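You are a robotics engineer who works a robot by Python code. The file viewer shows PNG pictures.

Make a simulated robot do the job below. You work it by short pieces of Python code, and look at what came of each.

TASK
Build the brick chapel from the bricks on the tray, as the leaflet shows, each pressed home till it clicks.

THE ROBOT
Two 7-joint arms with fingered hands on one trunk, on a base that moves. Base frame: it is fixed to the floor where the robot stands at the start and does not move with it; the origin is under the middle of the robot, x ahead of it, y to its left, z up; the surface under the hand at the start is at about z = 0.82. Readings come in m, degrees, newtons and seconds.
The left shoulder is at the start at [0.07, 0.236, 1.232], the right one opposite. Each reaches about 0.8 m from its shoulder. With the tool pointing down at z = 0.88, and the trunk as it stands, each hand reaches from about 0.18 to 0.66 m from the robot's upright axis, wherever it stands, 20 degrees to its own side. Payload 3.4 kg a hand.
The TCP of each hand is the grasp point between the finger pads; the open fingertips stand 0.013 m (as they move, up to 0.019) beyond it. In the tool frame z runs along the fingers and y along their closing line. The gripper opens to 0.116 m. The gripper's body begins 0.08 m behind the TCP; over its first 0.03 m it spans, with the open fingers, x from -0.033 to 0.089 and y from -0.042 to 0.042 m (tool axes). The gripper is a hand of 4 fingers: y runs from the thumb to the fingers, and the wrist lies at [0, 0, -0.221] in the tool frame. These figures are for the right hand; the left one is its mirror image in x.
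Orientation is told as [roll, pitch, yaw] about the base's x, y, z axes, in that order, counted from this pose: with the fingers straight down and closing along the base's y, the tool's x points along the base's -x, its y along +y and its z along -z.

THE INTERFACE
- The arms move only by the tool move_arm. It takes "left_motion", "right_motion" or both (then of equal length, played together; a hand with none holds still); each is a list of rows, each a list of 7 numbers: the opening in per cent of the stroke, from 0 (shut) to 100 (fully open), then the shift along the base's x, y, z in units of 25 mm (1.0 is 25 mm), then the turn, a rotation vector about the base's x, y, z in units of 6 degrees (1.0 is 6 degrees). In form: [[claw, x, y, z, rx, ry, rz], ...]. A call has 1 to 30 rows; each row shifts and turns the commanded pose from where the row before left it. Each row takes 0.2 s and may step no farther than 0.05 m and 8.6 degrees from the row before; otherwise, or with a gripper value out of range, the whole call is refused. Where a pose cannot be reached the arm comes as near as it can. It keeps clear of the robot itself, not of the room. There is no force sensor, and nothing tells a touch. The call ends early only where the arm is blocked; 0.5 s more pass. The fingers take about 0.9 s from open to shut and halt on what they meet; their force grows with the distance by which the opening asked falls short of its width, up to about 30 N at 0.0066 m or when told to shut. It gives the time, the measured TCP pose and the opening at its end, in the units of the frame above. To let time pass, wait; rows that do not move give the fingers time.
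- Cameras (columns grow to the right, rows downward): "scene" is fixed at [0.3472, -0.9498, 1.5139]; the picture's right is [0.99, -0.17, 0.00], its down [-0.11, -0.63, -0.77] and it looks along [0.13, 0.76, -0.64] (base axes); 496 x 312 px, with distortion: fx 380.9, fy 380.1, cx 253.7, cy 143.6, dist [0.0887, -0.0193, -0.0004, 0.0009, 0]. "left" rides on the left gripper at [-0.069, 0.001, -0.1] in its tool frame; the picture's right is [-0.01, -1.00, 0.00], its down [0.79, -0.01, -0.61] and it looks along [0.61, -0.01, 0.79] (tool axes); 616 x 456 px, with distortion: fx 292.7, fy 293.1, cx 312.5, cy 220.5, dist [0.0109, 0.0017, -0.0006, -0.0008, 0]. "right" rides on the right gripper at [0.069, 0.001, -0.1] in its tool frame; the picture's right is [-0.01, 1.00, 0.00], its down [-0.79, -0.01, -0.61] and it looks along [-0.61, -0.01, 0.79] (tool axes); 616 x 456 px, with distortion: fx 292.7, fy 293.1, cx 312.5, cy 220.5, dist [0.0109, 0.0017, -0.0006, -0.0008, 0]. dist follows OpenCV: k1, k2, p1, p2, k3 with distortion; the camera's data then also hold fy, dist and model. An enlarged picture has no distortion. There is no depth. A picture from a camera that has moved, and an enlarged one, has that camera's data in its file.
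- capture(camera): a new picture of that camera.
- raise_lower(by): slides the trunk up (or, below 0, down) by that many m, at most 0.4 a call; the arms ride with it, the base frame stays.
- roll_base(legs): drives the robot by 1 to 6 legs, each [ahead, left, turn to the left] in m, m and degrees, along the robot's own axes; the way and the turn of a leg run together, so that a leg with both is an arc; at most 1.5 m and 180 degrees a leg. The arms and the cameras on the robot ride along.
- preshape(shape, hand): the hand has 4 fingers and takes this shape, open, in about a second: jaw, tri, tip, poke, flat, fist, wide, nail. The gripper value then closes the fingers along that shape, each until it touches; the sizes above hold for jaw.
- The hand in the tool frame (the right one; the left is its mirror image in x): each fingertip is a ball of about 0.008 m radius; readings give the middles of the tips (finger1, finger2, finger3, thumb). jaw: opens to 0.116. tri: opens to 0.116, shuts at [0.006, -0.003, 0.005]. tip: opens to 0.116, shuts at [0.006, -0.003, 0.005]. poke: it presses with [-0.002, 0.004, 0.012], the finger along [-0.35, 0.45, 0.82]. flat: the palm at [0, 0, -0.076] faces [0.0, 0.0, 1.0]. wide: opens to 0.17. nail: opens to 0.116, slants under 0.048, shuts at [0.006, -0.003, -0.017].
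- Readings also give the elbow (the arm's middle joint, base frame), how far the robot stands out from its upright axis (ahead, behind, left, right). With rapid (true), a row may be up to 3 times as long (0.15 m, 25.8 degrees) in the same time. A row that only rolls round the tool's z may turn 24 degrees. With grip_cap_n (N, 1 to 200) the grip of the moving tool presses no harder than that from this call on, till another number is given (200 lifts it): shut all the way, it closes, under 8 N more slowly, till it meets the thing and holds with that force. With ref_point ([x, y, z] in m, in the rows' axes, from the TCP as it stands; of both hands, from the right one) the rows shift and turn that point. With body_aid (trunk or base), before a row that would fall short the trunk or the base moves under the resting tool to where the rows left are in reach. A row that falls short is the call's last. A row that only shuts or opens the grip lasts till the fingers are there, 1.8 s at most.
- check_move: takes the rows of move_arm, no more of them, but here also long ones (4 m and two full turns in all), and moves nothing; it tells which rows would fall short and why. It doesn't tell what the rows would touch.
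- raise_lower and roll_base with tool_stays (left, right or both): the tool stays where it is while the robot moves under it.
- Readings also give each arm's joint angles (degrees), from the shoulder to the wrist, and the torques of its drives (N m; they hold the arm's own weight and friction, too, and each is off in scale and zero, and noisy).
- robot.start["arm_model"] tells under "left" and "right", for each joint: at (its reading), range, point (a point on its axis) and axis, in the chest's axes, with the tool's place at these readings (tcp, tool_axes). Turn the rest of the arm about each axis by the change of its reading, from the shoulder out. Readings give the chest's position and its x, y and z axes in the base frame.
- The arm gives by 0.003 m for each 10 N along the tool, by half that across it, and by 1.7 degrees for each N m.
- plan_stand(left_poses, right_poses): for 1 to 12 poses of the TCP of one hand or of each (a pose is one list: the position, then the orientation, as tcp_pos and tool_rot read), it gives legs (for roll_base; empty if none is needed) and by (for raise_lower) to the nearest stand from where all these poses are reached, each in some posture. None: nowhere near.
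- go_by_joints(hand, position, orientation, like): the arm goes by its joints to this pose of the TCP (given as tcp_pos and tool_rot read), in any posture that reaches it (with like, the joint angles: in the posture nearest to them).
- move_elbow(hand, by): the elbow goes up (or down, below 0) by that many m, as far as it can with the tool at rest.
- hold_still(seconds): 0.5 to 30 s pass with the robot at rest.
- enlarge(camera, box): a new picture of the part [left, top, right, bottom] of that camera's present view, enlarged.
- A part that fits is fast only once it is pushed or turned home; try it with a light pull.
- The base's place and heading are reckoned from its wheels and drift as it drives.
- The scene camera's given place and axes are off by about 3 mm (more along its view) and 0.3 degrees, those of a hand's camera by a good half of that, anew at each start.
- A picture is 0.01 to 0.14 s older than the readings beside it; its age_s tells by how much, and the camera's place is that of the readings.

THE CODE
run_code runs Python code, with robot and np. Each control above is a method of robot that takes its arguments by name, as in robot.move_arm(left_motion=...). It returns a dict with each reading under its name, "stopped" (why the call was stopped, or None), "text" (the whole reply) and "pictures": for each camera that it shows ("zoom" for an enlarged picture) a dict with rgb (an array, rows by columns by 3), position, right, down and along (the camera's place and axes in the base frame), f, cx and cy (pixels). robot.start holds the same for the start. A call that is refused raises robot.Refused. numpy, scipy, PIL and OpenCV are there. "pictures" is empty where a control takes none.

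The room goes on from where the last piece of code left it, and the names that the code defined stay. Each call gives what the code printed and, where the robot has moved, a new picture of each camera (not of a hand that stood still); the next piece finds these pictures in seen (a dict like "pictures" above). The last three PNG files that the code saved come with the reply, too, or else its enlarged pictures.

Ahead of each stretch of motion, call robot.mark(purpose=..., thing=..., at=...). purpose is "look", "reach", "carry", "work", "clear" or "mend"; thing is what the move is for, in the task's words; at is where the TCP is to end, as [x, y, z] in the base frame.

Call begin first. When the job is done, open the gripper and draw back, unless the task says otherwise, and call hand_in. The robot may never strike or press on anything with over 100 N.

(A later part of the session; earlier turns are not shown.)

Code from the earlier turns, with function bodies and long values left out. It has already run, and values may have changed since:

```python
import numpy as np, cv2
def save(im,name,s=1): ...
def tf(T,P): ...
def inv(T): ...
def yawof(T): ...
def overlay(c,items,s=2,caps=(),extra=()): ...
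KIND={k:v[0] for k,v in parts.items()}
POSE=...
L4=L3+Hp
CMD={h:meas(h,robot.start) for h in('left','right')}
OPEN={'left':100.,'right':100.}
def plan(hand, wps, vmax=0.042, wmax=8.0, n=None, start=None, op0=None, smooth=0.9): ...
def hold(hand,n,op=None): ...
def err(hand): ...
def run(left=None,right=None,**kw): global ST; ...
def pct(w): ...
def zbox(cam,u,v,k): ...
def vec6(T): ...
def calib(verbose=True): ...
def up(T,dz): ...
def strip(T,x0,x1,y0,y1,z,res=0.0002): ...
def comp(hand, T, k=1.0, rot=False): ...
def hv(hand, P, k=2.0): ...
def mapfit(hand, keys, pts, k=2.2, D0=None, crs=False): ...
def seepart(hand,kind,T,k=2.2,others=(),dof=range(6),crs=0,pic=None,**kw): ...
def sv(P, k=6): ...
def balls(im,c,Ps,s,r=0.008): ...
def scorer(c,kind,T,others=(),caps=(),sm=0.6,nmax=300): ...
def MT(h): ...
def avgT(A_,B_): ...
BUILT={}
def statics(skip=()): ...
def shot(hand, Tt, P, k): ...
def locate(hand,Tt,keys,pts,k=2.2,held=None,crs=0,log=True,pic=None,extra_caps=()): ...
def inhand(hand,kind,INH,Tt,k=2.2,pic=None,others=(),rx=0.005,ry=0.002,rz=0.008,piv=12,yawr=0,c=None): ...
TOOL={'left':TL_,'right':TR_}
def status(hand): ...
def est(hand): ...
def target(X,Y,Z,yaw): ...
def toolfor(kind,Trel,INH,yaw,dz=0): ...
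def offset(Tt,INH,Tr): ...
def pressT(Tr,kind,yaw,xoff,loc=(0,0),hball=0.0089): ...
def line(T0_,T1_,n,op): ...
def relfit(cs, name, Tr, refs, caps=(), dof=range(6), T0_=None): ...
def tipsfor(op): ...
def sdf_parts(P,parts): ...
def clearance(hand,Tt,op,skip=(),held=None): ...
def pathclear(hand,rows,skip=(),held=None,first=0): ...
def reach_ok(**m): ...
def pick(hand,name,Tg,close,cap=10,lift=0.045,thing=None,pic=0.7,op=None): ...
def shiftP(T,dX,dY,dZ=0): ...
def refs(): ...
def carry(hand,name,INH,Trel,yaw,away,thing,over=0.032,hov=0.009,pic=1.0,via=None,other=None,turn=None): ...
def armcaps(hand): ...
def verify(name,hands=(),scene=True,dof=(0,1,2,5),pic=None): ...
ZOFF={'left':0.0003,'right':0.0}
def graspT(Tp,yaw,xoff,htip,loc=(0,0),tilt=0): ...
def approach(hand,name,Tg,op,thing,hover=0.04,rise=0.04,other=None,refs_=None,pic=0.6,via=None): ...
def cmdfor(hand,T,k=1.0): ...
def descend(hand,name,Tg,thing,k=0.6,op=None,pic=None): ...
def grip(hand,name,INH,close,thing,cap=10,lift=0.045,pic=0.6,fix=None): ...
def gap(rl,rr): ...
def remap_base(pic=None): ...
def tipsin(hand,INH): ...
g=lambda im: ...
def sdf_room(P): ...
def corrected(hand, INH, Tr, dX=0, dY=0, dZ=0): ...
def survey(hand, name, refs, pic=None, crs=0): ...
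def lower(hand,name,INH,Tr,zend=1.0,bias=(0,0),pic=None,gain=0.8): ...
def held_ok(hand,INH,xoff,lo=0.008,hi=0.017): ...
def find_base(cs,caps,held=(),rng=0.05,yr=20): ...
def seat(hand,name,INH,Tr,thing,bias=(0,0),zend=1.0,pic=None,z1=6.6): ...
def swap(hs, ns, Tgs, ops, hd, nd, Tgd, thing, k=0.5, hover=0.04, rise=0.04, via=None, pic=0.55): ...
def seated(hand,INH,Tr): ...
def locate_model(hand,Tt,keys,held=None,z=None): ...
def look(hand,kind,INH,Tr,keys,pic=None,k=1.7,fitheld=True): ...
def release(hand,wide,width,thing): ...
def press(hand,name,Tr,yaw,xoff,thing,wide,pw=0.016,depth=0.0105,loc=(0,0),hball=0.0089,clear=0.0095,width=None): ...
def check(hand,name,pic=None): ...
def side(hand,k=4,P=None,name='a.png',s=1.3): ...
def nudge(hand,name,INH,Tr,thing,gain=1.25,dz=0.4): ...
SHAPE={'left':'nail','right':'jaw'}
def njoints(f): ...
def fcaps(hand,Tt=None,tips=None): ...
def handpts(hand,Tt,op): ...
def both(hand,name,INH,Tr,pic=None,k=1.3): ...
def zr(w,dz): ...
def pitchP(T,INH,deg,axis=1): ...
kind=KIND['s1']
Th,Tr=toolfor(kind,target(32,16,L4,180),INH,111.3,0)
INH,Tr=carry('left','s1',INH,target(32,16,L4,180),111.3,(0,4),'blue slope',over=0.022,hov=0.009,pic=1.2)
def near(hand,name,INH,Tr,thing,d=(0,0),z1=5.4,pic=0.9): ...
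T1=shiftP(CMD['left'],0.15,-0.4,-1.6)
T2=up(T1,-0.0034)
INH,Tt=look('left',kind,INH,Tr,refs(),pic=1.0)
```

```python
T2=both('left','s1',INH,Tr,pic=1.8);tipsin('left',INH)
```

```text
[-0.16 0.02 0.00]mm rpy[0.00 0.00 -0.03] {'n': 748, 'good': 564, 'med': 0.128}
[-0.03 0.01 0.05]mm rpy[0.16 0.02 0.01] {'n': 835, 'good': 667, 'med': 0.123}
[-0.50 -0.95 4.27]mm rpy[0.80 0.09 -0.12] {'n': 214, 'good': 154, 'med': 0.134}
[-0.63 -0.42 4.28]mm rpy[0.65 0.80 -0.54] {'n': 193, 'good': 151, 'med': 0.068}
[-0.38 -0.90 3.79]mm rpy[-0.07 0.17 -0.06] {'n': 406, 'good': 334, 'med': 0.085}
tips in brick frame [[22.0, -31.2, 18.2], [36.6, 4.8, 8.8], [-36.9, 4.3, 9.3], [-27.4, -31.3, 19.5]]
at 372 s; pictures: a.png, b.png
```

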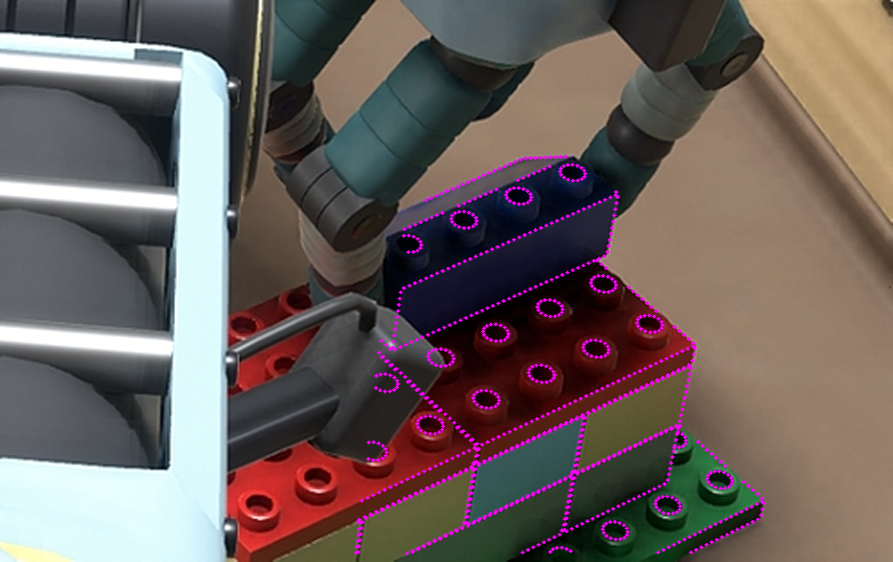

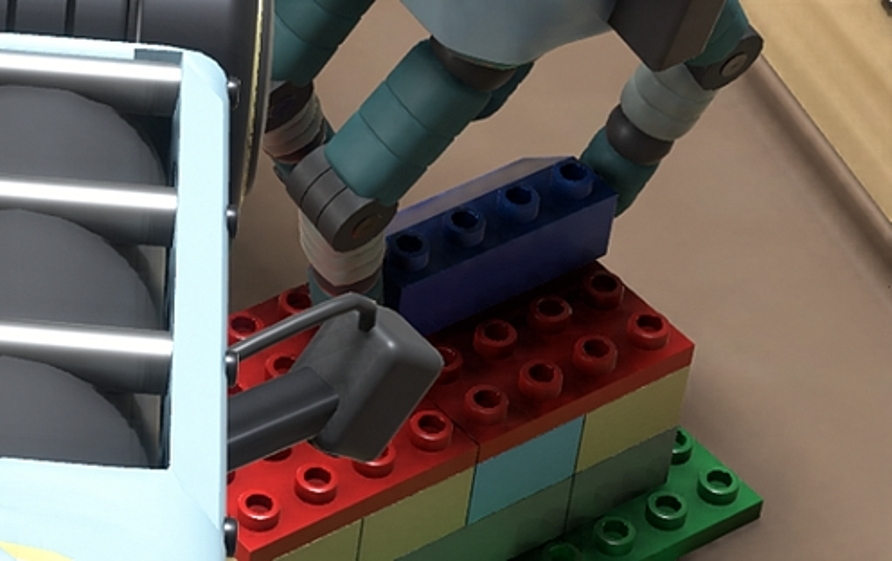

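```python
def reseat(hand,name,INH,Tr,thing,dx,dy,lift=2.4,down=2.8,pic=1.3):
    robot.mark(purpose='mend',thing=thing,at=((POSE['base']@Tr)@inv(INH))[:3,3].tolist())
    op=OPEN[hand];T0=CMD[hand];T1=up(T0,lift/1000);T2=shiftP(T1,dx,dy);T3=up(T2,-down/1000)
    run(**{hand:np.vstack([line(T0,T1,1,op),line(T1,T2,2,op),line(T2,T3,2,op)])})
    INH,Tt=look(hand,KIND[name],INH,Tr,refs());T=both(hand,name,INH,Tr,pic=pic)
    return INH,vec6(offset(T,np.eye(4),Tr))*1000
INH,v=reseat('left','s1',INH,Tr,'blue slope',0.45,1.0)
```

```text
left t 373.5 read-cmd [1.2 3.1 2.3] [ 0.4 -0.1  0.1] open 0.0467 q [70, 2, -96, 69, -107, 90, 92]
in tool [15.84 -0.06 15.12]mm rpy[-169.87 0.00 89.80] {'n': 188, 'good': 171, 'med': 0.1}
{'n': 1492, 'good': 1227, 'med': 0.091} true-cmd [0.9 3.1 2.7] [ 0.1 -0.1 -0. ] OFFSET [0.22 0.68 3.78]mm rpy[2.17 -0.36 0.12]
[-0.19 -0.12 0.00]mm rpy[0.00 0.00 -0.04] {'n': 748, 'good': 570, 'med': 0.121}
[0.00 0.02 -0.01]mm rpy[0.01 0.02 -0.01] {'n': 827, 'good': 644, 'med': 0.129}
[0.47 0.87 3.79]mm rpy[2.18 -0.33 -0.64] {'n': 213, 'good': 105, 'med': 0.244}
[0.18 0.41 3.61]mm rpy[1.02 -0.37 0.17] {'n': 188, 'good': 147, 'med': 0.09}
[0.13 -0.08 3.34]mm rpy[-0.59 -0.03 0.08] {'n': 409, 'good': 331, 'med': 0.101}
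at 374 s; pictures: scene, a.png, b.png
```

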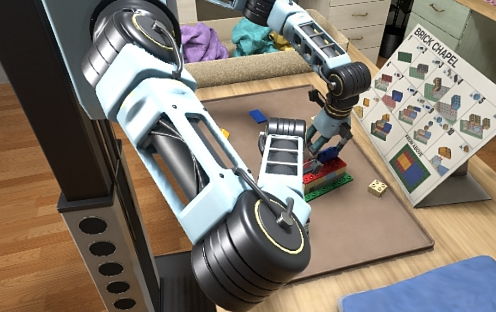

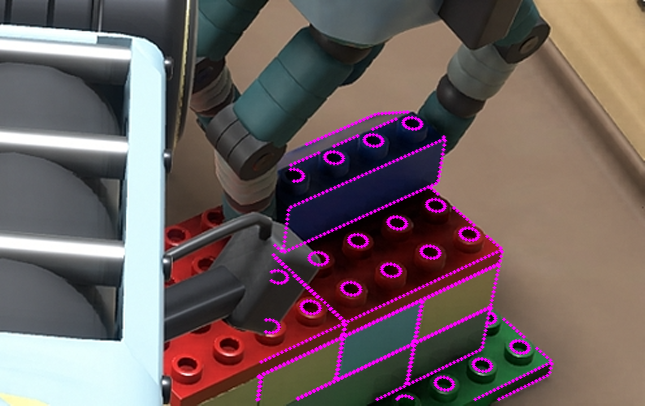

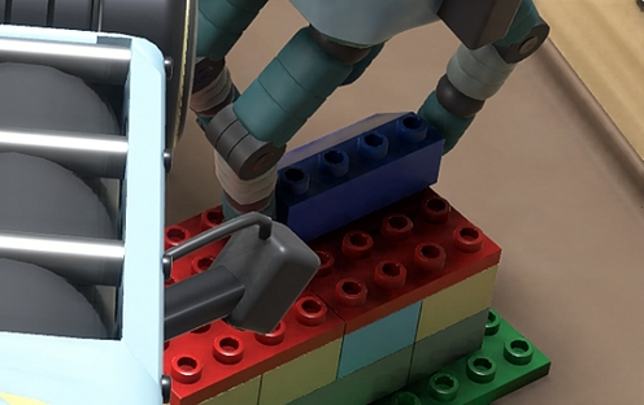

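```python
def unload(hand,thing,rest=0.5):
    dz=(TOOL[hand][2,3]-CMD[hand][2,3])*1000-ZOFF[hand]*1000-rest
    if dz>0.5:
        robot.mark(purpose='clear',thing=thing,at=TOOL[hand][:3,3].tolist())
        run(**{hand:line(CMD[hand],up(CMD[hand],dz/1000),1,OPEN[hand])})
print(ZOFF)
unload('left','blue slope')
press('left','s1',Tr,111.3,0.019,'blue slope',0.074,pw=0.016,depth=0.0115,loc=(0,-0.001),hball=0.0089,clear=0.0105)
Tt=est('left');Tt,info=locate_model('left',Tt,[k for k in refs() if k!='s1'],(kind,inv(Tt)@POSE['base']@Tr));TOOL['left']=Tt
def bothb(hand,name,pic=1.3):
    Tr=BUILT.pop(name)
    try: T=both(hand,name,inv(TOOL[hand])@up(POSE['base']@Tr,0.0007),Tr,pic=pic)
    finally: BUILT[name]=Tr
    return T
print(np.round((Tt[:3,3]-CMD['left'][:3,3])*1000,1));T=bothb('left','s1',1.6)
```

```text
{'left': 0.0003, 'right': 0.001}
left t 374.3 read-cmd [0.  3.2 1.2] [0.2 0.  0.2] open 0.0467 q [70, 2, -96, 70, -107, 90, 92]
left t 375.3 read-cmd [-0.3  3.3  1.4] [ 0.4 -0.1  0.1] open 0.0737 q [70, 2, -96, 70, -107, 90, 92]
tips [42.7 44.1 44.3 44.9]
left t 378.9 read-cmd [0.2 3.5 9.9] [-0.6 -0.2  0.4] open 0.0171 q [69, 15, -93, 86, -110, 80, 95]
[[-0.0182, 0.0169, 0.0046], [0.019, 0.0145, 0.0042], [0.0194, -0.0148, 0.0039], [-0.0194, -0.0162, 0.0054]]
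[ 2.   2.6 10.1]
[-1.38 0.98 0.00]mm rpy[0.00 0.00 0.23] {'n': 759, 'good': 552, 'med': 0.113}
[0.06 -0.00 -0.14]mm rpy[-0.03 0.09 -0.06] {'n': 867, 'good': 691, 'med': 0.087}
[-0.45 -1.48 0.70]mm rpy[0.00 0.00 0.11] {'n': 176, 'good': 106, 'med': 0.144}
[-0.45 0.64 0.92]mm rpy[2.66 1.27 0.35] {'n': 66, 'good': 49, 'med': 0.06}
[0.04 0.06 0.27]mm rpy[2.18 0.29 0.31] {'n': 249, 'good': 194, 'med': 0.079}
at 379 s; pictures: scene, left, a.png, b.png
```

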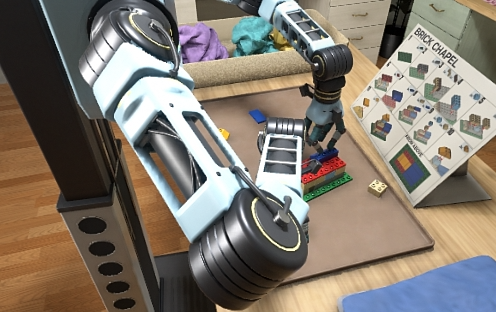

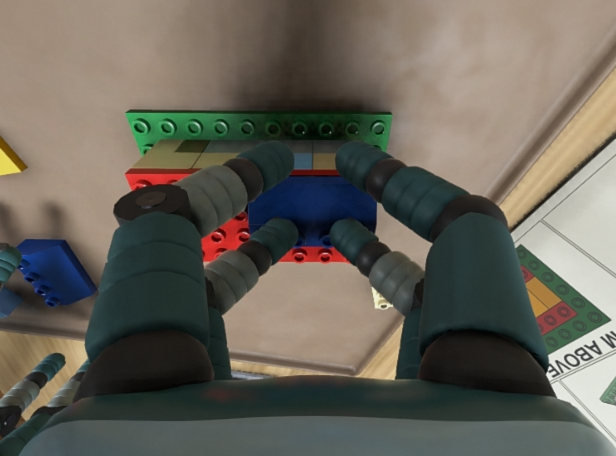

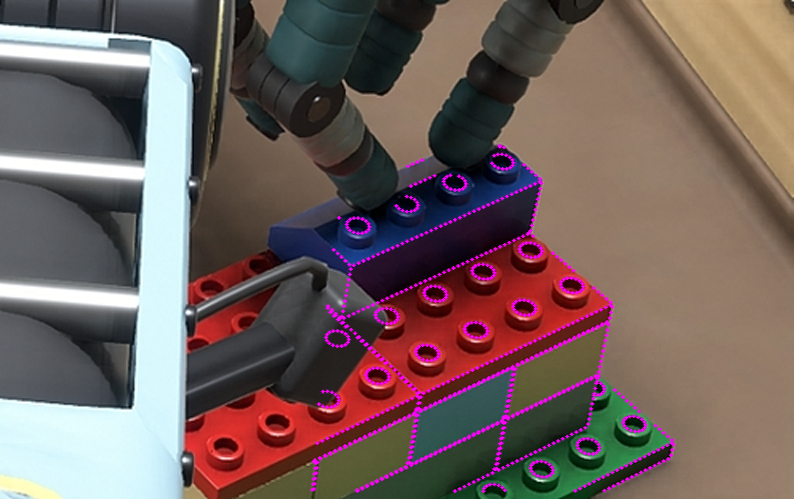

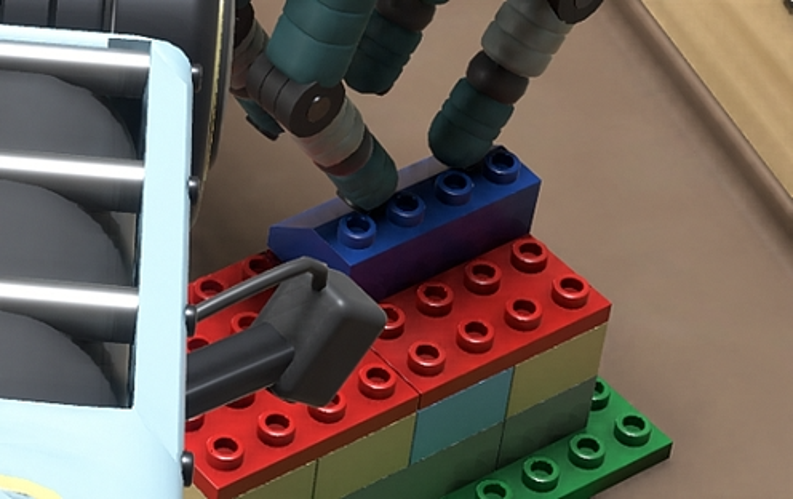

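```python
P=tf(POSE['base'],[0.032,0.032,L4+0.002]);c=shot('left',TOOL['left'],P,4)
its=[(kind,POSE['base']@Tr)]+[(KIND[k],POSE['base']@BUILT[k]) for k in('r1','r2','tb','lb1')]
g=(255*(c['rgb']/255.)**0.55).astype(np.uint8);c2=dict(c,rgb=g)
save(np.hstack([cv2.resize(g,None,fx=1.4,fy=1.4),overlay(c2,its,1.4,fcaps('left',TOOL['left']))]),'a.png')
```

```text
at 379 s; pictures: a.png
```

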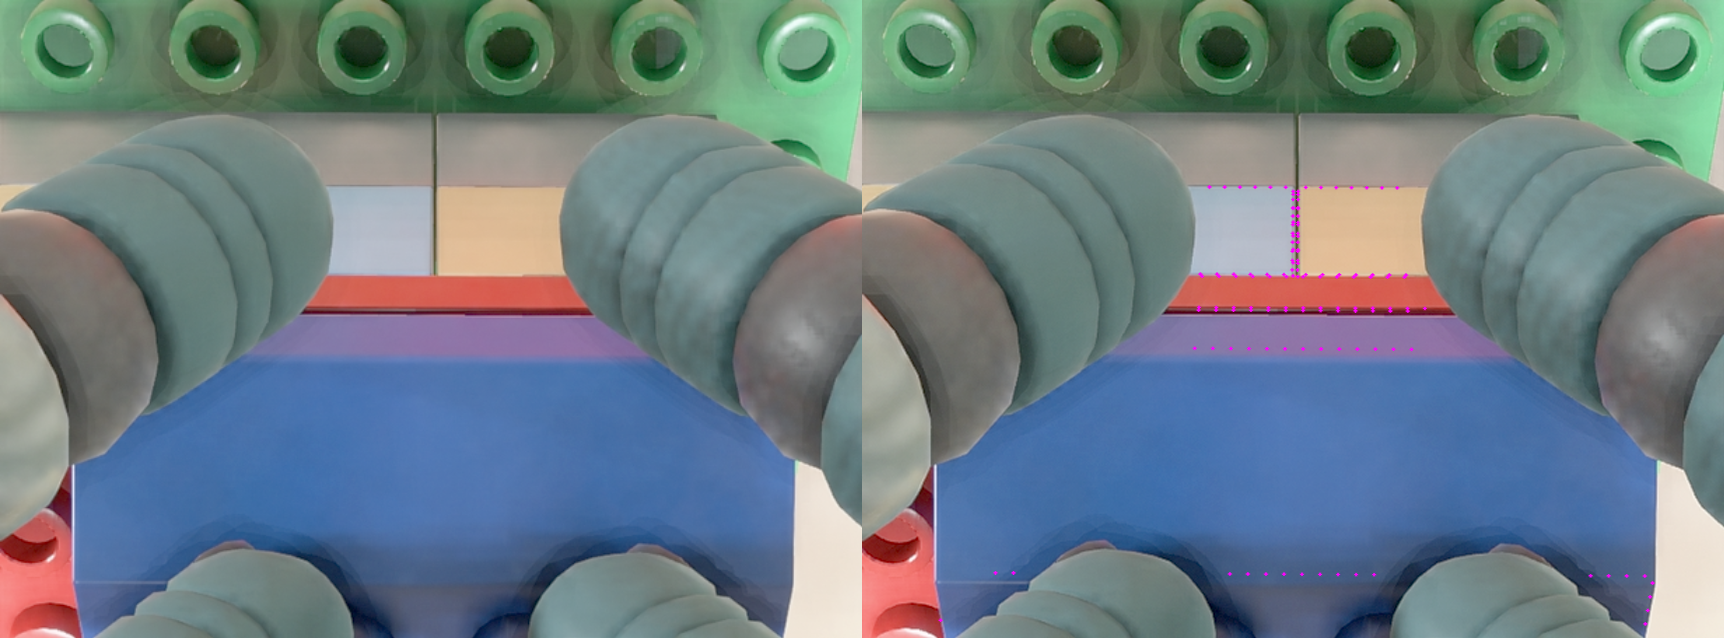

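```python
robot.mark(purpose='work',thing='blue slope',at=TOOL['left'][:3,3].tolist())
T0=CMD['left'];run(left=line(T0,shiftP(T0,0,0.9,-3.8),3,OPEN['left']))
Tt=est('left');Tt,info=locate_model('left',Tt,[k for k in refs() if k!='s1'],(kind,inv(Tt)@POSE['base']@Tr));TOOL['left']=Tt
T=bothb('left','s1',None)
def edge(hand,XYZ,names,k=4):
    c=shot(hand,TOOL[hand],tf(POSE['base'],XYZ),k);its=[(KIND[j],POSE['base']@BUILT[j]) for j in names]
    g=(255*(c['rgb']/255.)**0.55).astype(np.uint8);c2=dict(c,rgb=g)
    save(np.hstack([cv2.resize(g,None,fx=1.4,fy=1.4),overlay(c2,its,1.4,fcaps(hand,TOOL[hand]))]),'a.png')
edge('left',[0.032,0.032,L4+0.002],['s1','r1','r2','tb','lb1'])
```

```text
left t 380.2 read-cmd [ 0.6  3.  13.4] [-0.9 -0.7  0.3] open 0.016 q [69, 15, -93, 87, -111, 80, 95]
[-1.38 0.91 0.00]mm rpy[0.00 0.00 0.23] {'n': 749, 'good': 555, 'med': 0.106}
[0.08 0.07 -0.10]mm rpy[-0.08 0.10 -0.07] {'n': 866, 'good': 688, 'med': 0.113}
[-0.71 -0.78 0.70]mm rpy[-0.00 0.00 0.10] {'n': 188, 'good': 153, 'med': 0.093}
[-0.37 0.91 0.47]mm rpy[1.73 1.38 -1.01] {'n': 64, 'good': 52, 'med': 0.07}
[0.01 0.04 -0.26]mm rpy[0.09 0.17 0.18] {'n': 253, 'good': 198, 'med': 0.098}
at 380 s; pictures: scene, a.png
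```

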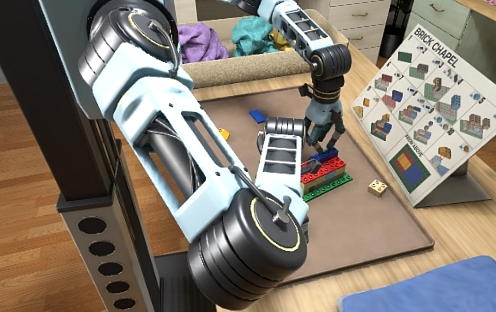

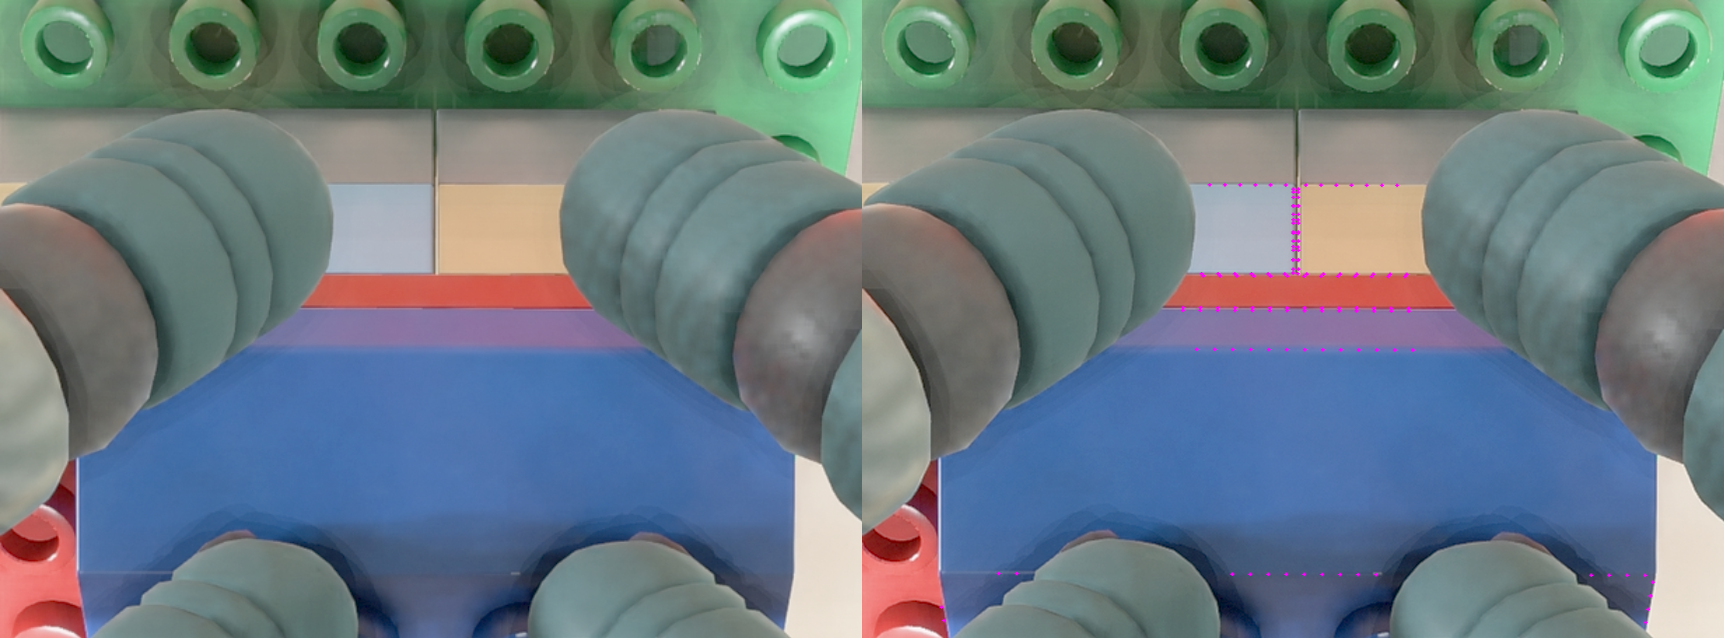

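```python
ST=robot.preshape(shape='jaw',hand='right');SHAPE['right']='jaw';OPEN['right']=100.
remap_base()
assert survey('right','s2',[])
Tgs2=graspT(POSE['s2'],200.6,-0.019,0.0105,(0,0.005))
Tgta=graspT(POSE['ta'],yawof(POSE['ta']),0,0.0112)
print(clearance('left',Tgta,pct(0.046),['ta']),clearance('right',Tgs2,pct(0.074),['s2']))
Tc=cmdfor('right',Tgs2,0.6);rr=plan('right',[(up(Tc,0.030),pct(0.074),0.5),(up(Tc,0.012),None,0.35),(Tc,None,0.25)])
T0=CMD['left'];rl=plan('left',[(up(T0,0.018),None,0.3),(up(T0,0.045),None,0.6),(up(Tgta,0.085),pct(0.046),1),(up(Tgta,0.04),None,0.7)])
a=pathclear('left',rl,first=4);b=pathclear('right',rr,['s2']);print(len(rl),len(rr),a,b,gap(rl,rr))
assert a[0]>3 and b[0]>0 and reach_ok(left=rl,right=rr)
robot.mark(purpose='reach',thing='second blue slope',at=Tgs2[:3,3].tolist())
run(left=rl,right=rr,grip_cap_n=10)
INH,info=inhand('right',KIND['s2'],inv(Tgs2)@POSE['s2'],Tgs2,pic=0.9);tipsin('right',INH)
survey('left','ta',[],pic=0.8)
```

```text
plate moved [-0.81 1.20 0.00]mm rpy[0.00 0.00 0.21] {'n': 1145, 'good': 868, 'med': 0.108}
s2 seen off by [ 0.3 -0.9 -1.4] -0.2 {'n': 268, 'good': 240, 'med': 0.089} true-cmd [-2.7 -2.  -1.6]
((np.float64(103.8), 'base'), np.float64(3.2)) ((np.float64(36.9), 'ot'), np.float64(2.5))
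19 6 (25.8, 'ta', 18) (3.5, 'room', 5) 0.108
left t 385.9 read-cmd [-2.   4.6 -1.5] [-0.   0.   0.2] open 0.0447 q [72, 37, -97, 82, -103, 70, -32]
right t 385.9 read-cmd [-0.9 -1.3 -1.9] [0.2 0.4 0.1] open 0.0747 q [45, 60, -91, 126, -133, 72, -38]
in tool [-14.36 -0.76 15.01]mm rpy[179.36 -0.49 -89.99] {'n': 252, 'good': 216, 'med': 0.092}
tips in brick frame [[-45.6, -33.9, 8.6], [-45.5, 4.9, 9.8], [44.6, 3.3, 10.7], [44.0, -32.9, 9.9]]
ta seen off by [-1.5  1.7 -0.4] 0.0 {'n': 288, 'good': 281, 'med': 0.056} true-cmd [-0.5  2.9 -1. ]
at 386 s; pictures: scene, right, left, a.png, b.png
```

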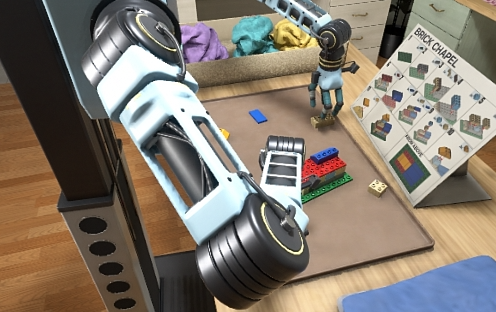

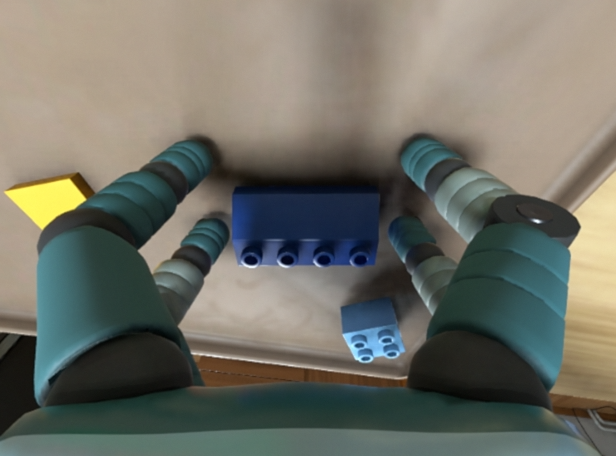

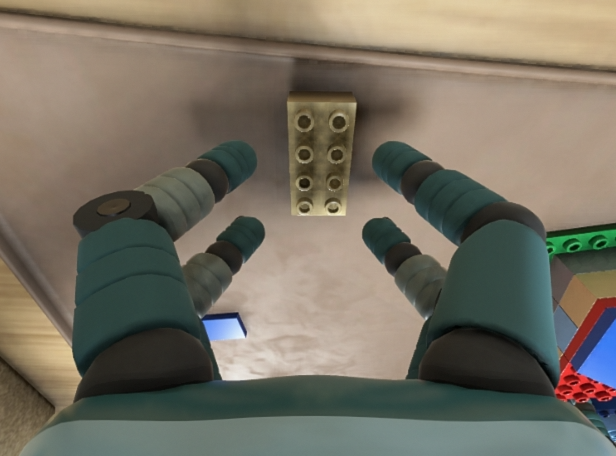

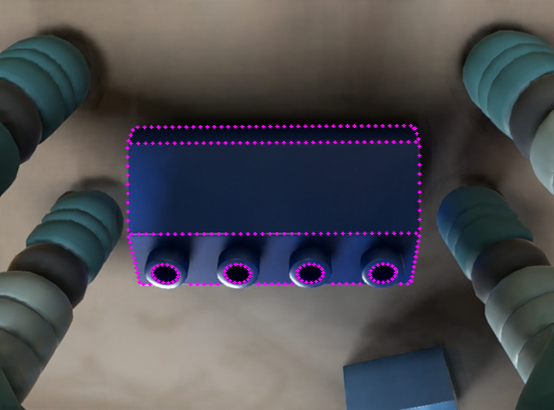

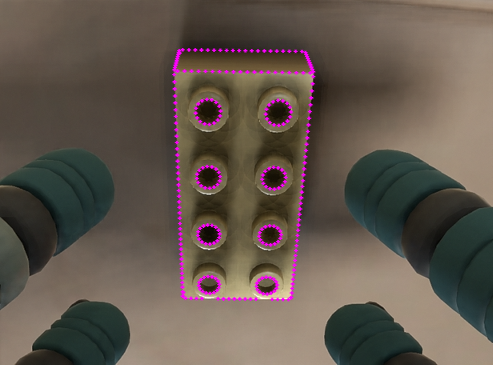

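```python
INH=grip('right','s2',INH,0.044,'second blue slope',cap=10,lift=0.04,pic=0.9);tipsin('right',INH);assert held_ok('right',INH,-0.019)
kind=KIND['s2'];Th,Tr=toolfor(kind,target(32,-16,L4,0),INH,111.3,0);print(gap(hold('left',1),plan('right',[(Th,None,1)])),clearance('right',up(Th,0.0033),pct(0.060)))
Tv=shiftP(up(Th,0.016),-10,-30)
rows=plan('right',[(Tv,None,0.9),(shiftP(up(Th,0.009),0,-6),None,0.4)]);pc=pathclear('right',rows,held=(kind,INH));print(len(rows),pc)
assert pc[0]>0.9 and reach_ok(right=rows)
robot.mark(purpose='carry',thing='second blue slope',at=Th[:3,3].tolist())
run(right=rows)
INH,Tt=look('right',kind,INH,Tr,refs(),pic=1.2)
```

```text
right t 387.3 read-cmd [-0.9 -1.4 -2. ] [0.2 0.3 0.1] open 0.047 q [45, 60, -91, 126, -133, 72, -38]
[[0.0187, 0.0226, 0.0028], [-0.0191, 0.0366, 0.0053], [-0.018, -0.0368, 0.0051], [0.0187, -0.0265, 0.0032]]
right t 388.8 read-cmd [-3.5 -0.1 -4.2] [0.2 0.3 0.1] open 0.047 q [48, 63, -88, 132, -129, 77, -37]
[[0.0187, 0.0226, 0.0028], [-0.0191, 0.0366, 0.0053], [-0.018, -0.0368, 0.0051], [0.0187, -0.0265, 0.0032]]
in tool [-14.05 0.39 13.90]mm rpy[179.50 -0.40 -89.97] {'n': 176, 'good': 149, 'med': 0.112}
tips in brick frame [[-22.3, -32.9, 10.7], [-36.3, 5.0, 8.4], [37.1, 3.9, 9.1], [26.8, -32.8, 10.6]]
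0.133 ((np.float64(0.1), 'r2'), np.float64(54.8))
16 (3.5, 'r2', 7)
right t 392.4 read-cmd [ 0.7 -2.2 -2.7] [ 0.3 -0.1  0.3] open 0.0471 q [52, 24, -72, 89, -124, 89, 37]
in tool [-14.18 0.42 14.11]mm rpy[179.87 -0.09 -89.80] {'n': 175, 'good': 145, 'med': 0.043}
{'n': 1446, 'good': 1227, 'med': 0.095} true-cmd [ 0.9 -1.2 -1.8] [0.5 0.1 0.6] OFFSET [0.20 -7.21 7.09]mm rpy[0.85 -0.41 0.37]
at 392 s; pictures: scene, right, a.png
```

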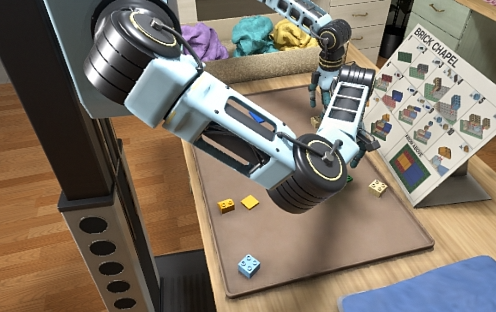

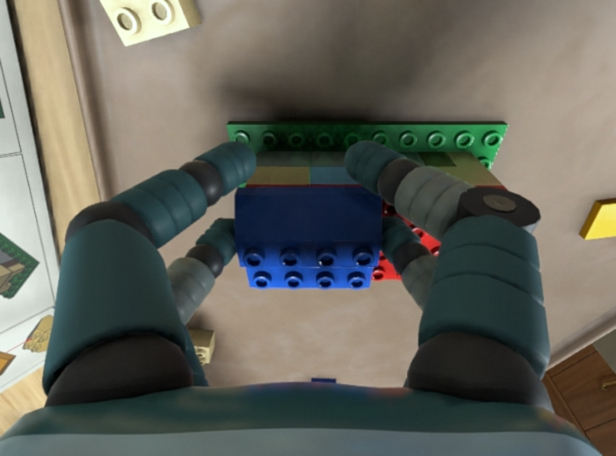

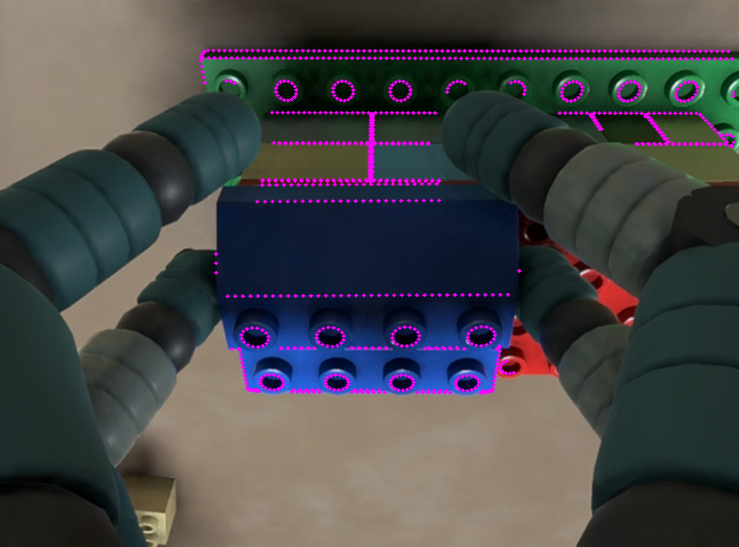

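```python
INH=near('right','s2',INH,Tr,'second blue slope',(0,-0.6),z1=5.6,pic=1.0)
```

```text
right t 393.1 read-cmd [ 1.9 -1.  -1.8] [0.3 0.1 0.5] open 0.0471 q [52, 22, -72, 88, -125, 90, 39]
in tool [-14.29 0.46 14.03]mm rpy[-179.40 -0.31 -90.03] {'n': 175, 'good': 145, 'med': 0.072}
{'n': 1538, 'good': 1292, 'med': 0.095} true-cmd [ 1.3 -0.7 -1.5] [0.5 0.1 0.6] OFFSET [0.55 -0.13 6.04]mm rpy[1.25 0.14 0.24]
at 393 s; pictures: scene, right, a.png
```

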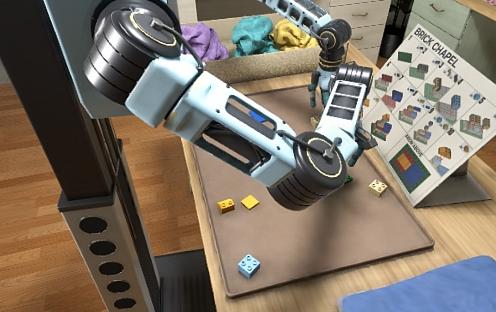

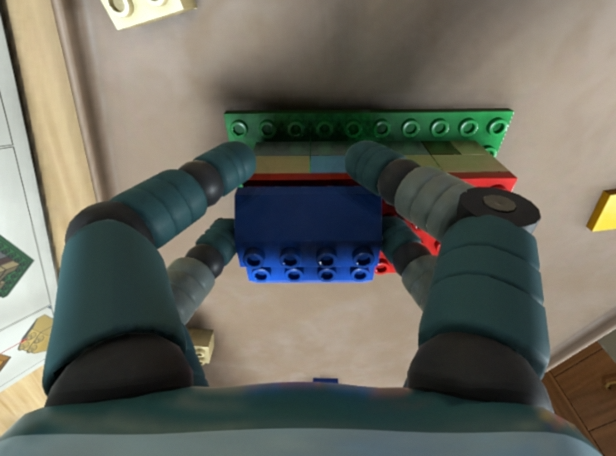

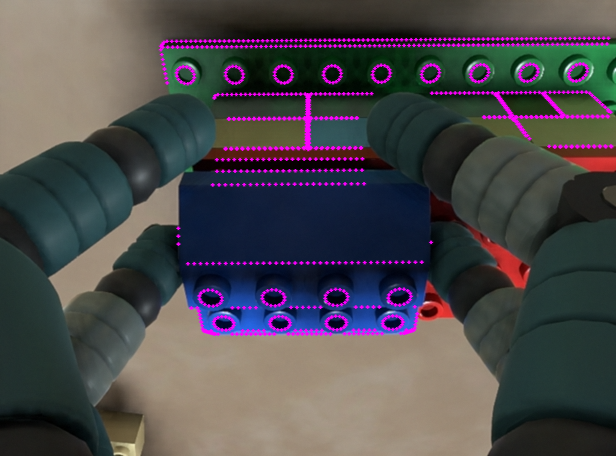

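```python
T1=shiftP(CMD['right'],-0.45,-0.4,-1.0);T2=up(T1,-0.003)
run(right=np.vstack([line(CMD['right'],T1,1,OPEN['right']),line(T1,T2,2,OPEN['right'])]))
INH,Tt=look('right',kind,INH,Tr,refs(),pic=1.0);print(seated('right',INH,Tr));tipsin('right',INH)
def edge2(hand,XYZ,names,extra,k=4):
    c=shot(hand,TOOL[hand],tf(POSE['base'],XYZ),k);its=[(KIND[j],POSE['base']@BUILT[j]) for j in names]+extra
    g=(255*(c['rgb']/255.)**0.55).astype(np.uint8);c2=dict(c,rgb=g)
    save(np.hstack([cv2.resize(g,None,fx=1.4,fy=1.4),overlay(c2,its,1.4,fcaps(hand,TOOL[hand]))]),'b.png')
edge2('right',[0.032,-0.02,L4+0.012],['s1','r1','r2','tb','lb2'],[(kind,up(POSE['base']@Tr,0.0032))],3)
```

```text
right t 393.9 read-cmd [ 0.8 -0.7 -0. ] [ 0.3 -0.1  0.3] open 0.0471 q [52, 22, -72, 88, -125, 90, 39]
in tool [-13.93 0.41 13.78]mm rpy[179.31 -0.06 -89.59] {'n': 175, 'good': 153, 'med': 0.076}
{'n': 1513, 'good': 1272, 'med': 0.089} true-cmd [ 0.9 -0.3  0.2] [0.4 0.1 0.6] OFFSET [-0.06 -0.39 3.93]mm rpy[-0.11 -0.07 -0.17]
True
tips in brick frame [[-22.0, -32.9, 10.6], [-36.2, 4.8, 8.5], [37.2, 4.2, 8.8], [27.1, -32.6, 10.2]]
at 394 s; pictures: scene, a.png, b.png
```

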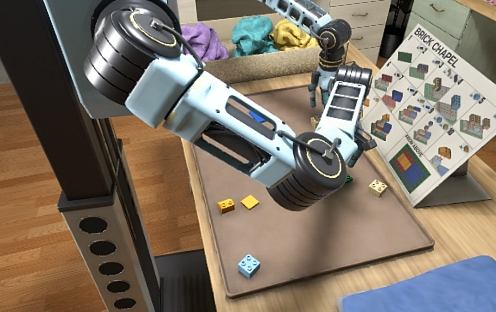

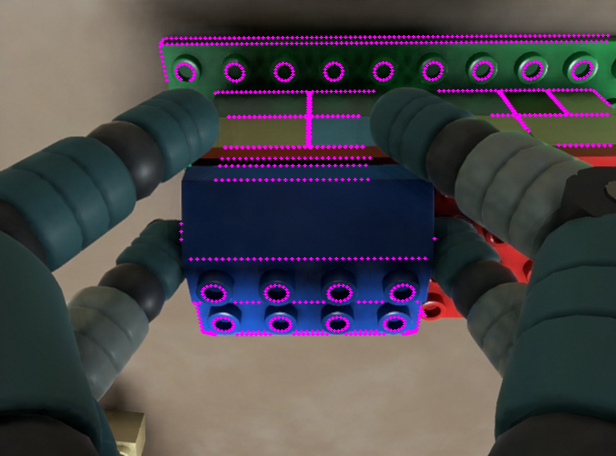

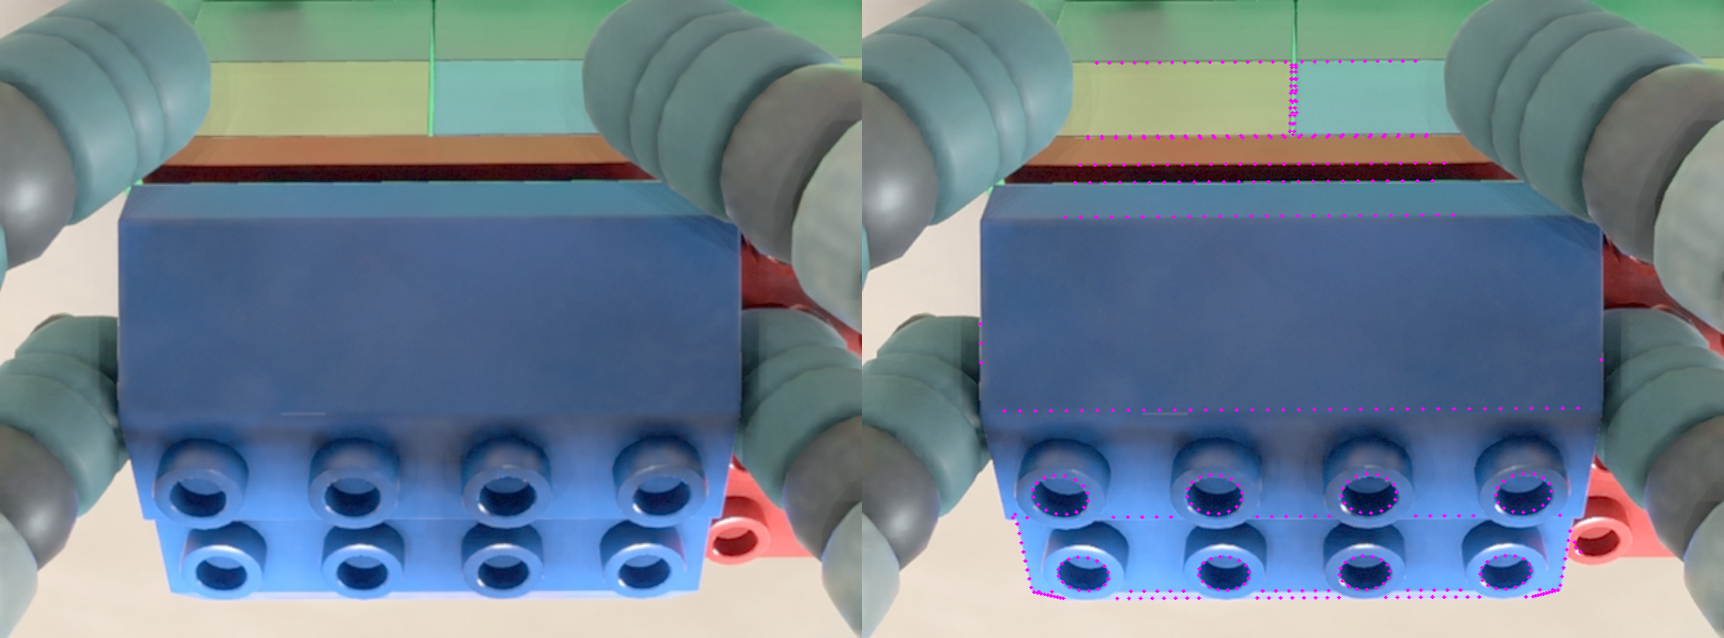

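```python
ZOFF['right']=-0.0016
unload('right','second blue slope',0.4)
press('right','s2',Tr,111.3,-0.019,'second blue slope',0.074,pw=0.016,depth=0.0142,loc=(0,-0.002),hball=0.0089,clear=0.0105)
def relook(hand,name):
    Tt=est(hand);Tt,info=locate_model(hand,Tt,[k for k in refs() if k!=name],(KIND[name],inv(Tt)@POSE['base']@BUILT[name]));TOOL[hand]=Tt
    print(info,'true-cmd',np.round((Tt[:3,3]-CMD[hand][:3,3])*1000,1))
relook('right','s2')
edge('right',[0.032,-0.026,L4+0.006],['s2','s1','r1','r2','tb','lb2'],3.2)
```

```text
right t 394.4 read-cmd [ 0.7 -0.8 -1.4] [ 0.3 -0.1  0.3] open 0.0471 q [52, 22, -72, 88, -125, 90, 39]
right t 395.4 read-cmd [ 0.7 -1.1 -1.1] [ 0.2 -0.   0.4] open 0.0737 q [52, 23, -72, 88, -125, 90, 39]
tips [44.5 45.5 45.1 45.1]
right t 399.0 read-cmd [ 0.5 -1.3 10.3] [1.1 0.1 0.2] open 0.018 q [53, 24, -71, 89, -123, 90, 38]
[[0.0193, 0.0155, 0.0043], [-0.019, 0.0158, 0.0032], [-0.0187, -0.0148, 0.0044], [0.0183, -0.0157, 0.0035]]
{'n': 1230, 'good': 1004, 'med': 0.097} true-cmd [ 1.1 -1.4 10.6]
at 399 s; pictures: scene, right, a.png
```

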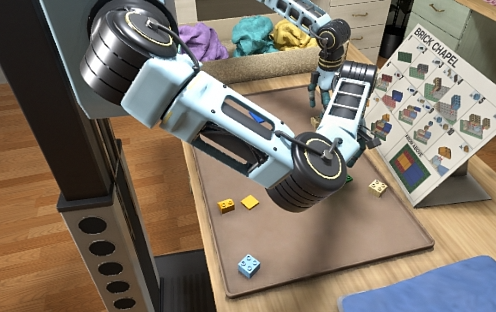

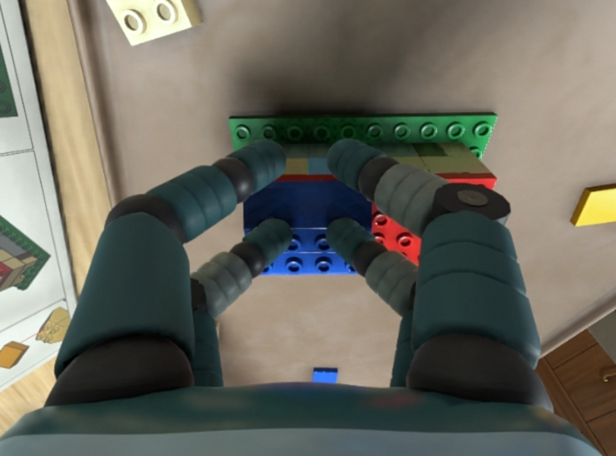

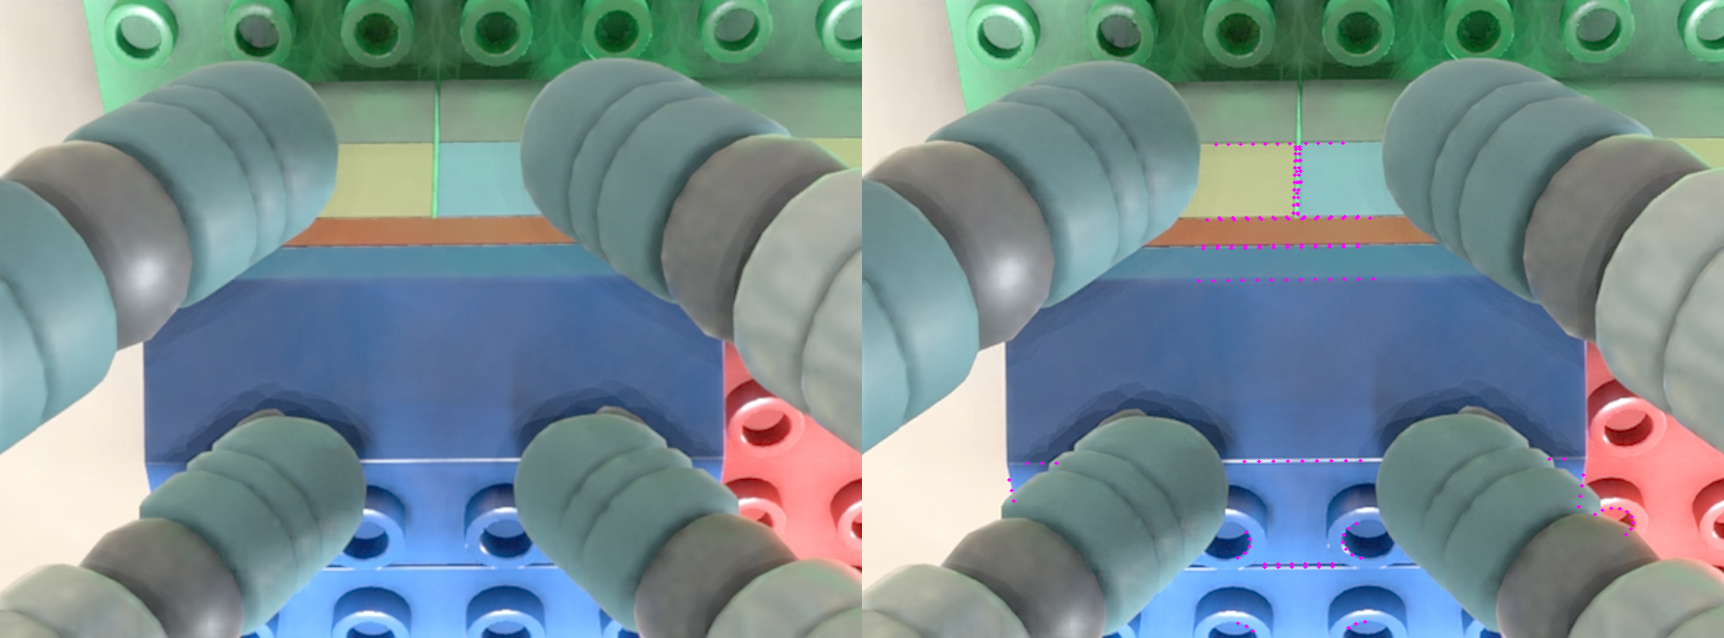

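```python
Tgt=graspT(POSE['t22'],yawof(POSE['t22']),-0.019,0.0105)
print(clearance('right',Tgt,pct(0.041),['t22']))
Tc=cmdfor('left',Tgta,0.7);rl=plan('left',[(up(Tc,0.012),None,0.45),(Tc,None,0.25)])
T0=CMD['right'];Tm=up(Tgt,0.085)
rr=plan('right',[(up(T0,0.018),None,0.3),(up(T0,0.04),None,0.6),(Tm,pct(0.041),1),(up(Tgt,0.04),None,0.7)])
a=pathclear('right',rr,first=4);b=pathclear('left',rl,['ta']);print(len(rl),len(rr),a,b,gap(rl,rr))
assert a[0]>3 and b[0]>0 and reach_ok(left=rl,right=rr)
robot.mark(purpose='reach',thing='tan 2x4 brick',at=Tgta[:3,3].tolist())
run(left=rl,right=rr,grip_cap_n=10)
INH,info=inhand('left',KIND['ta'],inv(Tgta)@POSE['ta'],Tgta,pic=0.9);tipsin('left',INH)
survey('right','t22',[],pic=0.8);remap_base()
```

```text
((np.float64(24.0), 's2'), np.float64(2.5))
5 16 (24.3, 't22', 15) (3.9, 'room', 4) 0.141
left t 403.0 read-cmd [-0.7  3.6 -0.5] [-0.1 -0.   0.1] open 0.0447 q [69, 34, -100, 76, -103, 65, -33]
right t 403.0 read-cmd [-1.2  0.7 -3.8] [-0.2 -0.1  0.4] open 0.041 q [51, 18, -60, 67, -130, 88, 95]
in tool [0.39 -0.71 16.27]mm rpy[-179.72 -0.07 -179.74] {'n': 281, 'good': 274, 'med': 0.052}
tips in brick frame [[19.0, 31.8, 11.2], [-18.7, 31.8, 11.4], [-18.9, -30.1, 11.0], [19.4, -29.6, 10.9]]
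t22 seen off by [-1.4  0.6 -0.9] 0.1 {'n': 183, 'good': 162, 'med': 0.048} true-cmd [ 0.2  0.1 -2.9]
plate moved [-0.61 -1.13 0.00]mm rpy[0.00 0.00 0.40] {'n': 21, 'good': 21, 'med': 0.026}
at 403 s; pictures: scene, right, left, a.png
```

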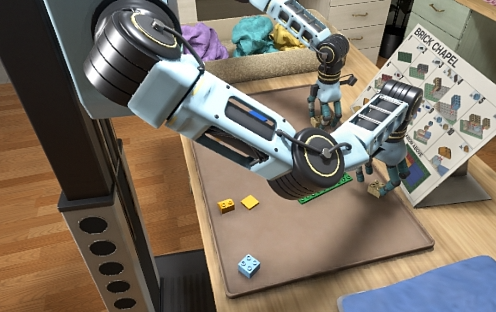

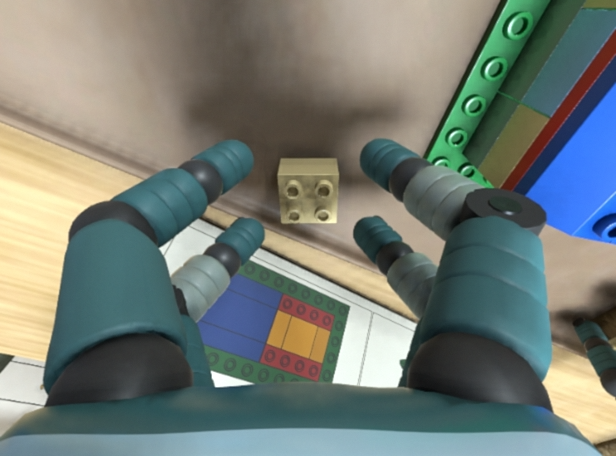

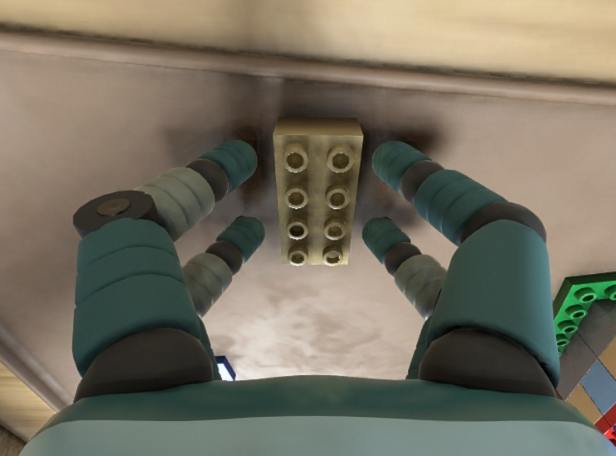

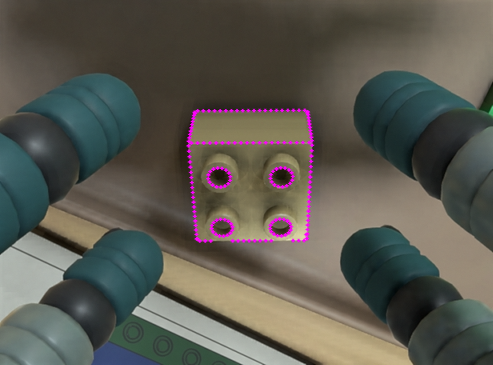

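```python
INH=grip('left','ta',INH,0.012,'tan 2x4 brick',cap=10,lift=0.04,pic=0.9);tipsin('left',INH);assert held_ok('left',INH,0)
kind=KIND['ta'];Th,Tr=toolfor(kind,target(-32,0,L4,0),INH,21.4,0);print(gap(plan('left',[(Th,None,1)]),hold('right',1)),clearance('left',up(Th,0.0033),pct(0.028)),ST['right_elbow'])
rows=plan('left',[(shiftP(up(Th,0.022),-8,55),None,0.9),(shiftP(up(Th,0.012),-7,8),None,0.6),(shiftP(up(Th,0.009),-6,0),None,0.4)]);pc=pathclear('left',rows,held=(kind,INH));print(len(rows),pc)
assert pc[0]>0.9 and reach_ok(left=rows)
robot.mark(purpose='carry',thing='tan 2x4 brick',at=Th[:3,3].tolist())
run(left=rows)
INH,Tt=look('left',kind,INH,Tr,refs(),pic=1.2)
```

```text
left t 404.1 read-cmd [-0.6  3.7 -0.9] [-0.1 -0.   0.1] open 0.0276 q [69, 34, -100, 76, -103, 65, -34]
[[-0.0191, 0.0224, 0.0048], [0.0188, 0.0211, 0.0053], [0.0191, -0.0207, 0.0038], [-0.0186, -0.0214, 0.0043]]
left t 405.6 read-cmd [-1.2  1.3  0.4] [-0.1 -0.   0.1] open 0.0276 q [73, 37, -98, 82, -102, 70, -31]
[[-0.0191, 0.0224, 0.0048], [0.0188, 0.0211, 0.0053], [0.0191, -0.0207, 0.0038], [-0.0186, -0.0214, 0.0043]]
in tool [0.53 0.32 15.48]mm rpy[179.50 0.14 179.18] {'n': 229, 'good': 225, 'med': 0.044}
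tips in brick frame [[20.0, 21.7, 10.8], [-18.0, 21.0, 10.4], [-18.8, -20.9, 11.5], [18.8, -22.1, 10.9]]
0.033 ((np.float64(1.6), 'r2'), np.float64(56.7)) [0.487, -0.5564, 1.1296]
11 (5.1, 'r2', 10)
left t 408.3 read-cmd [-1.1  1.5 -0.5] [ 0.1 -0.   0. ] open 0.0276 q [70, 5, -98, 87, -110, 80, 16]
in tool [0.36 0.27 15.42]mm rpy[179.38 0.34 179.17] {'n': 230, 'good': 228, 'med': 0.057}
{'n': 585, 'good': 463, 'med': 0.129} true-cmd [ 0.1  2.  -0.5] [ 0.2 -0.1  0.4] OFFSET [-4.96 1.84 8.54]mm rpy[0.02 -0.39 0.39]
at 408 s; pictures: scene, left, a.png
```

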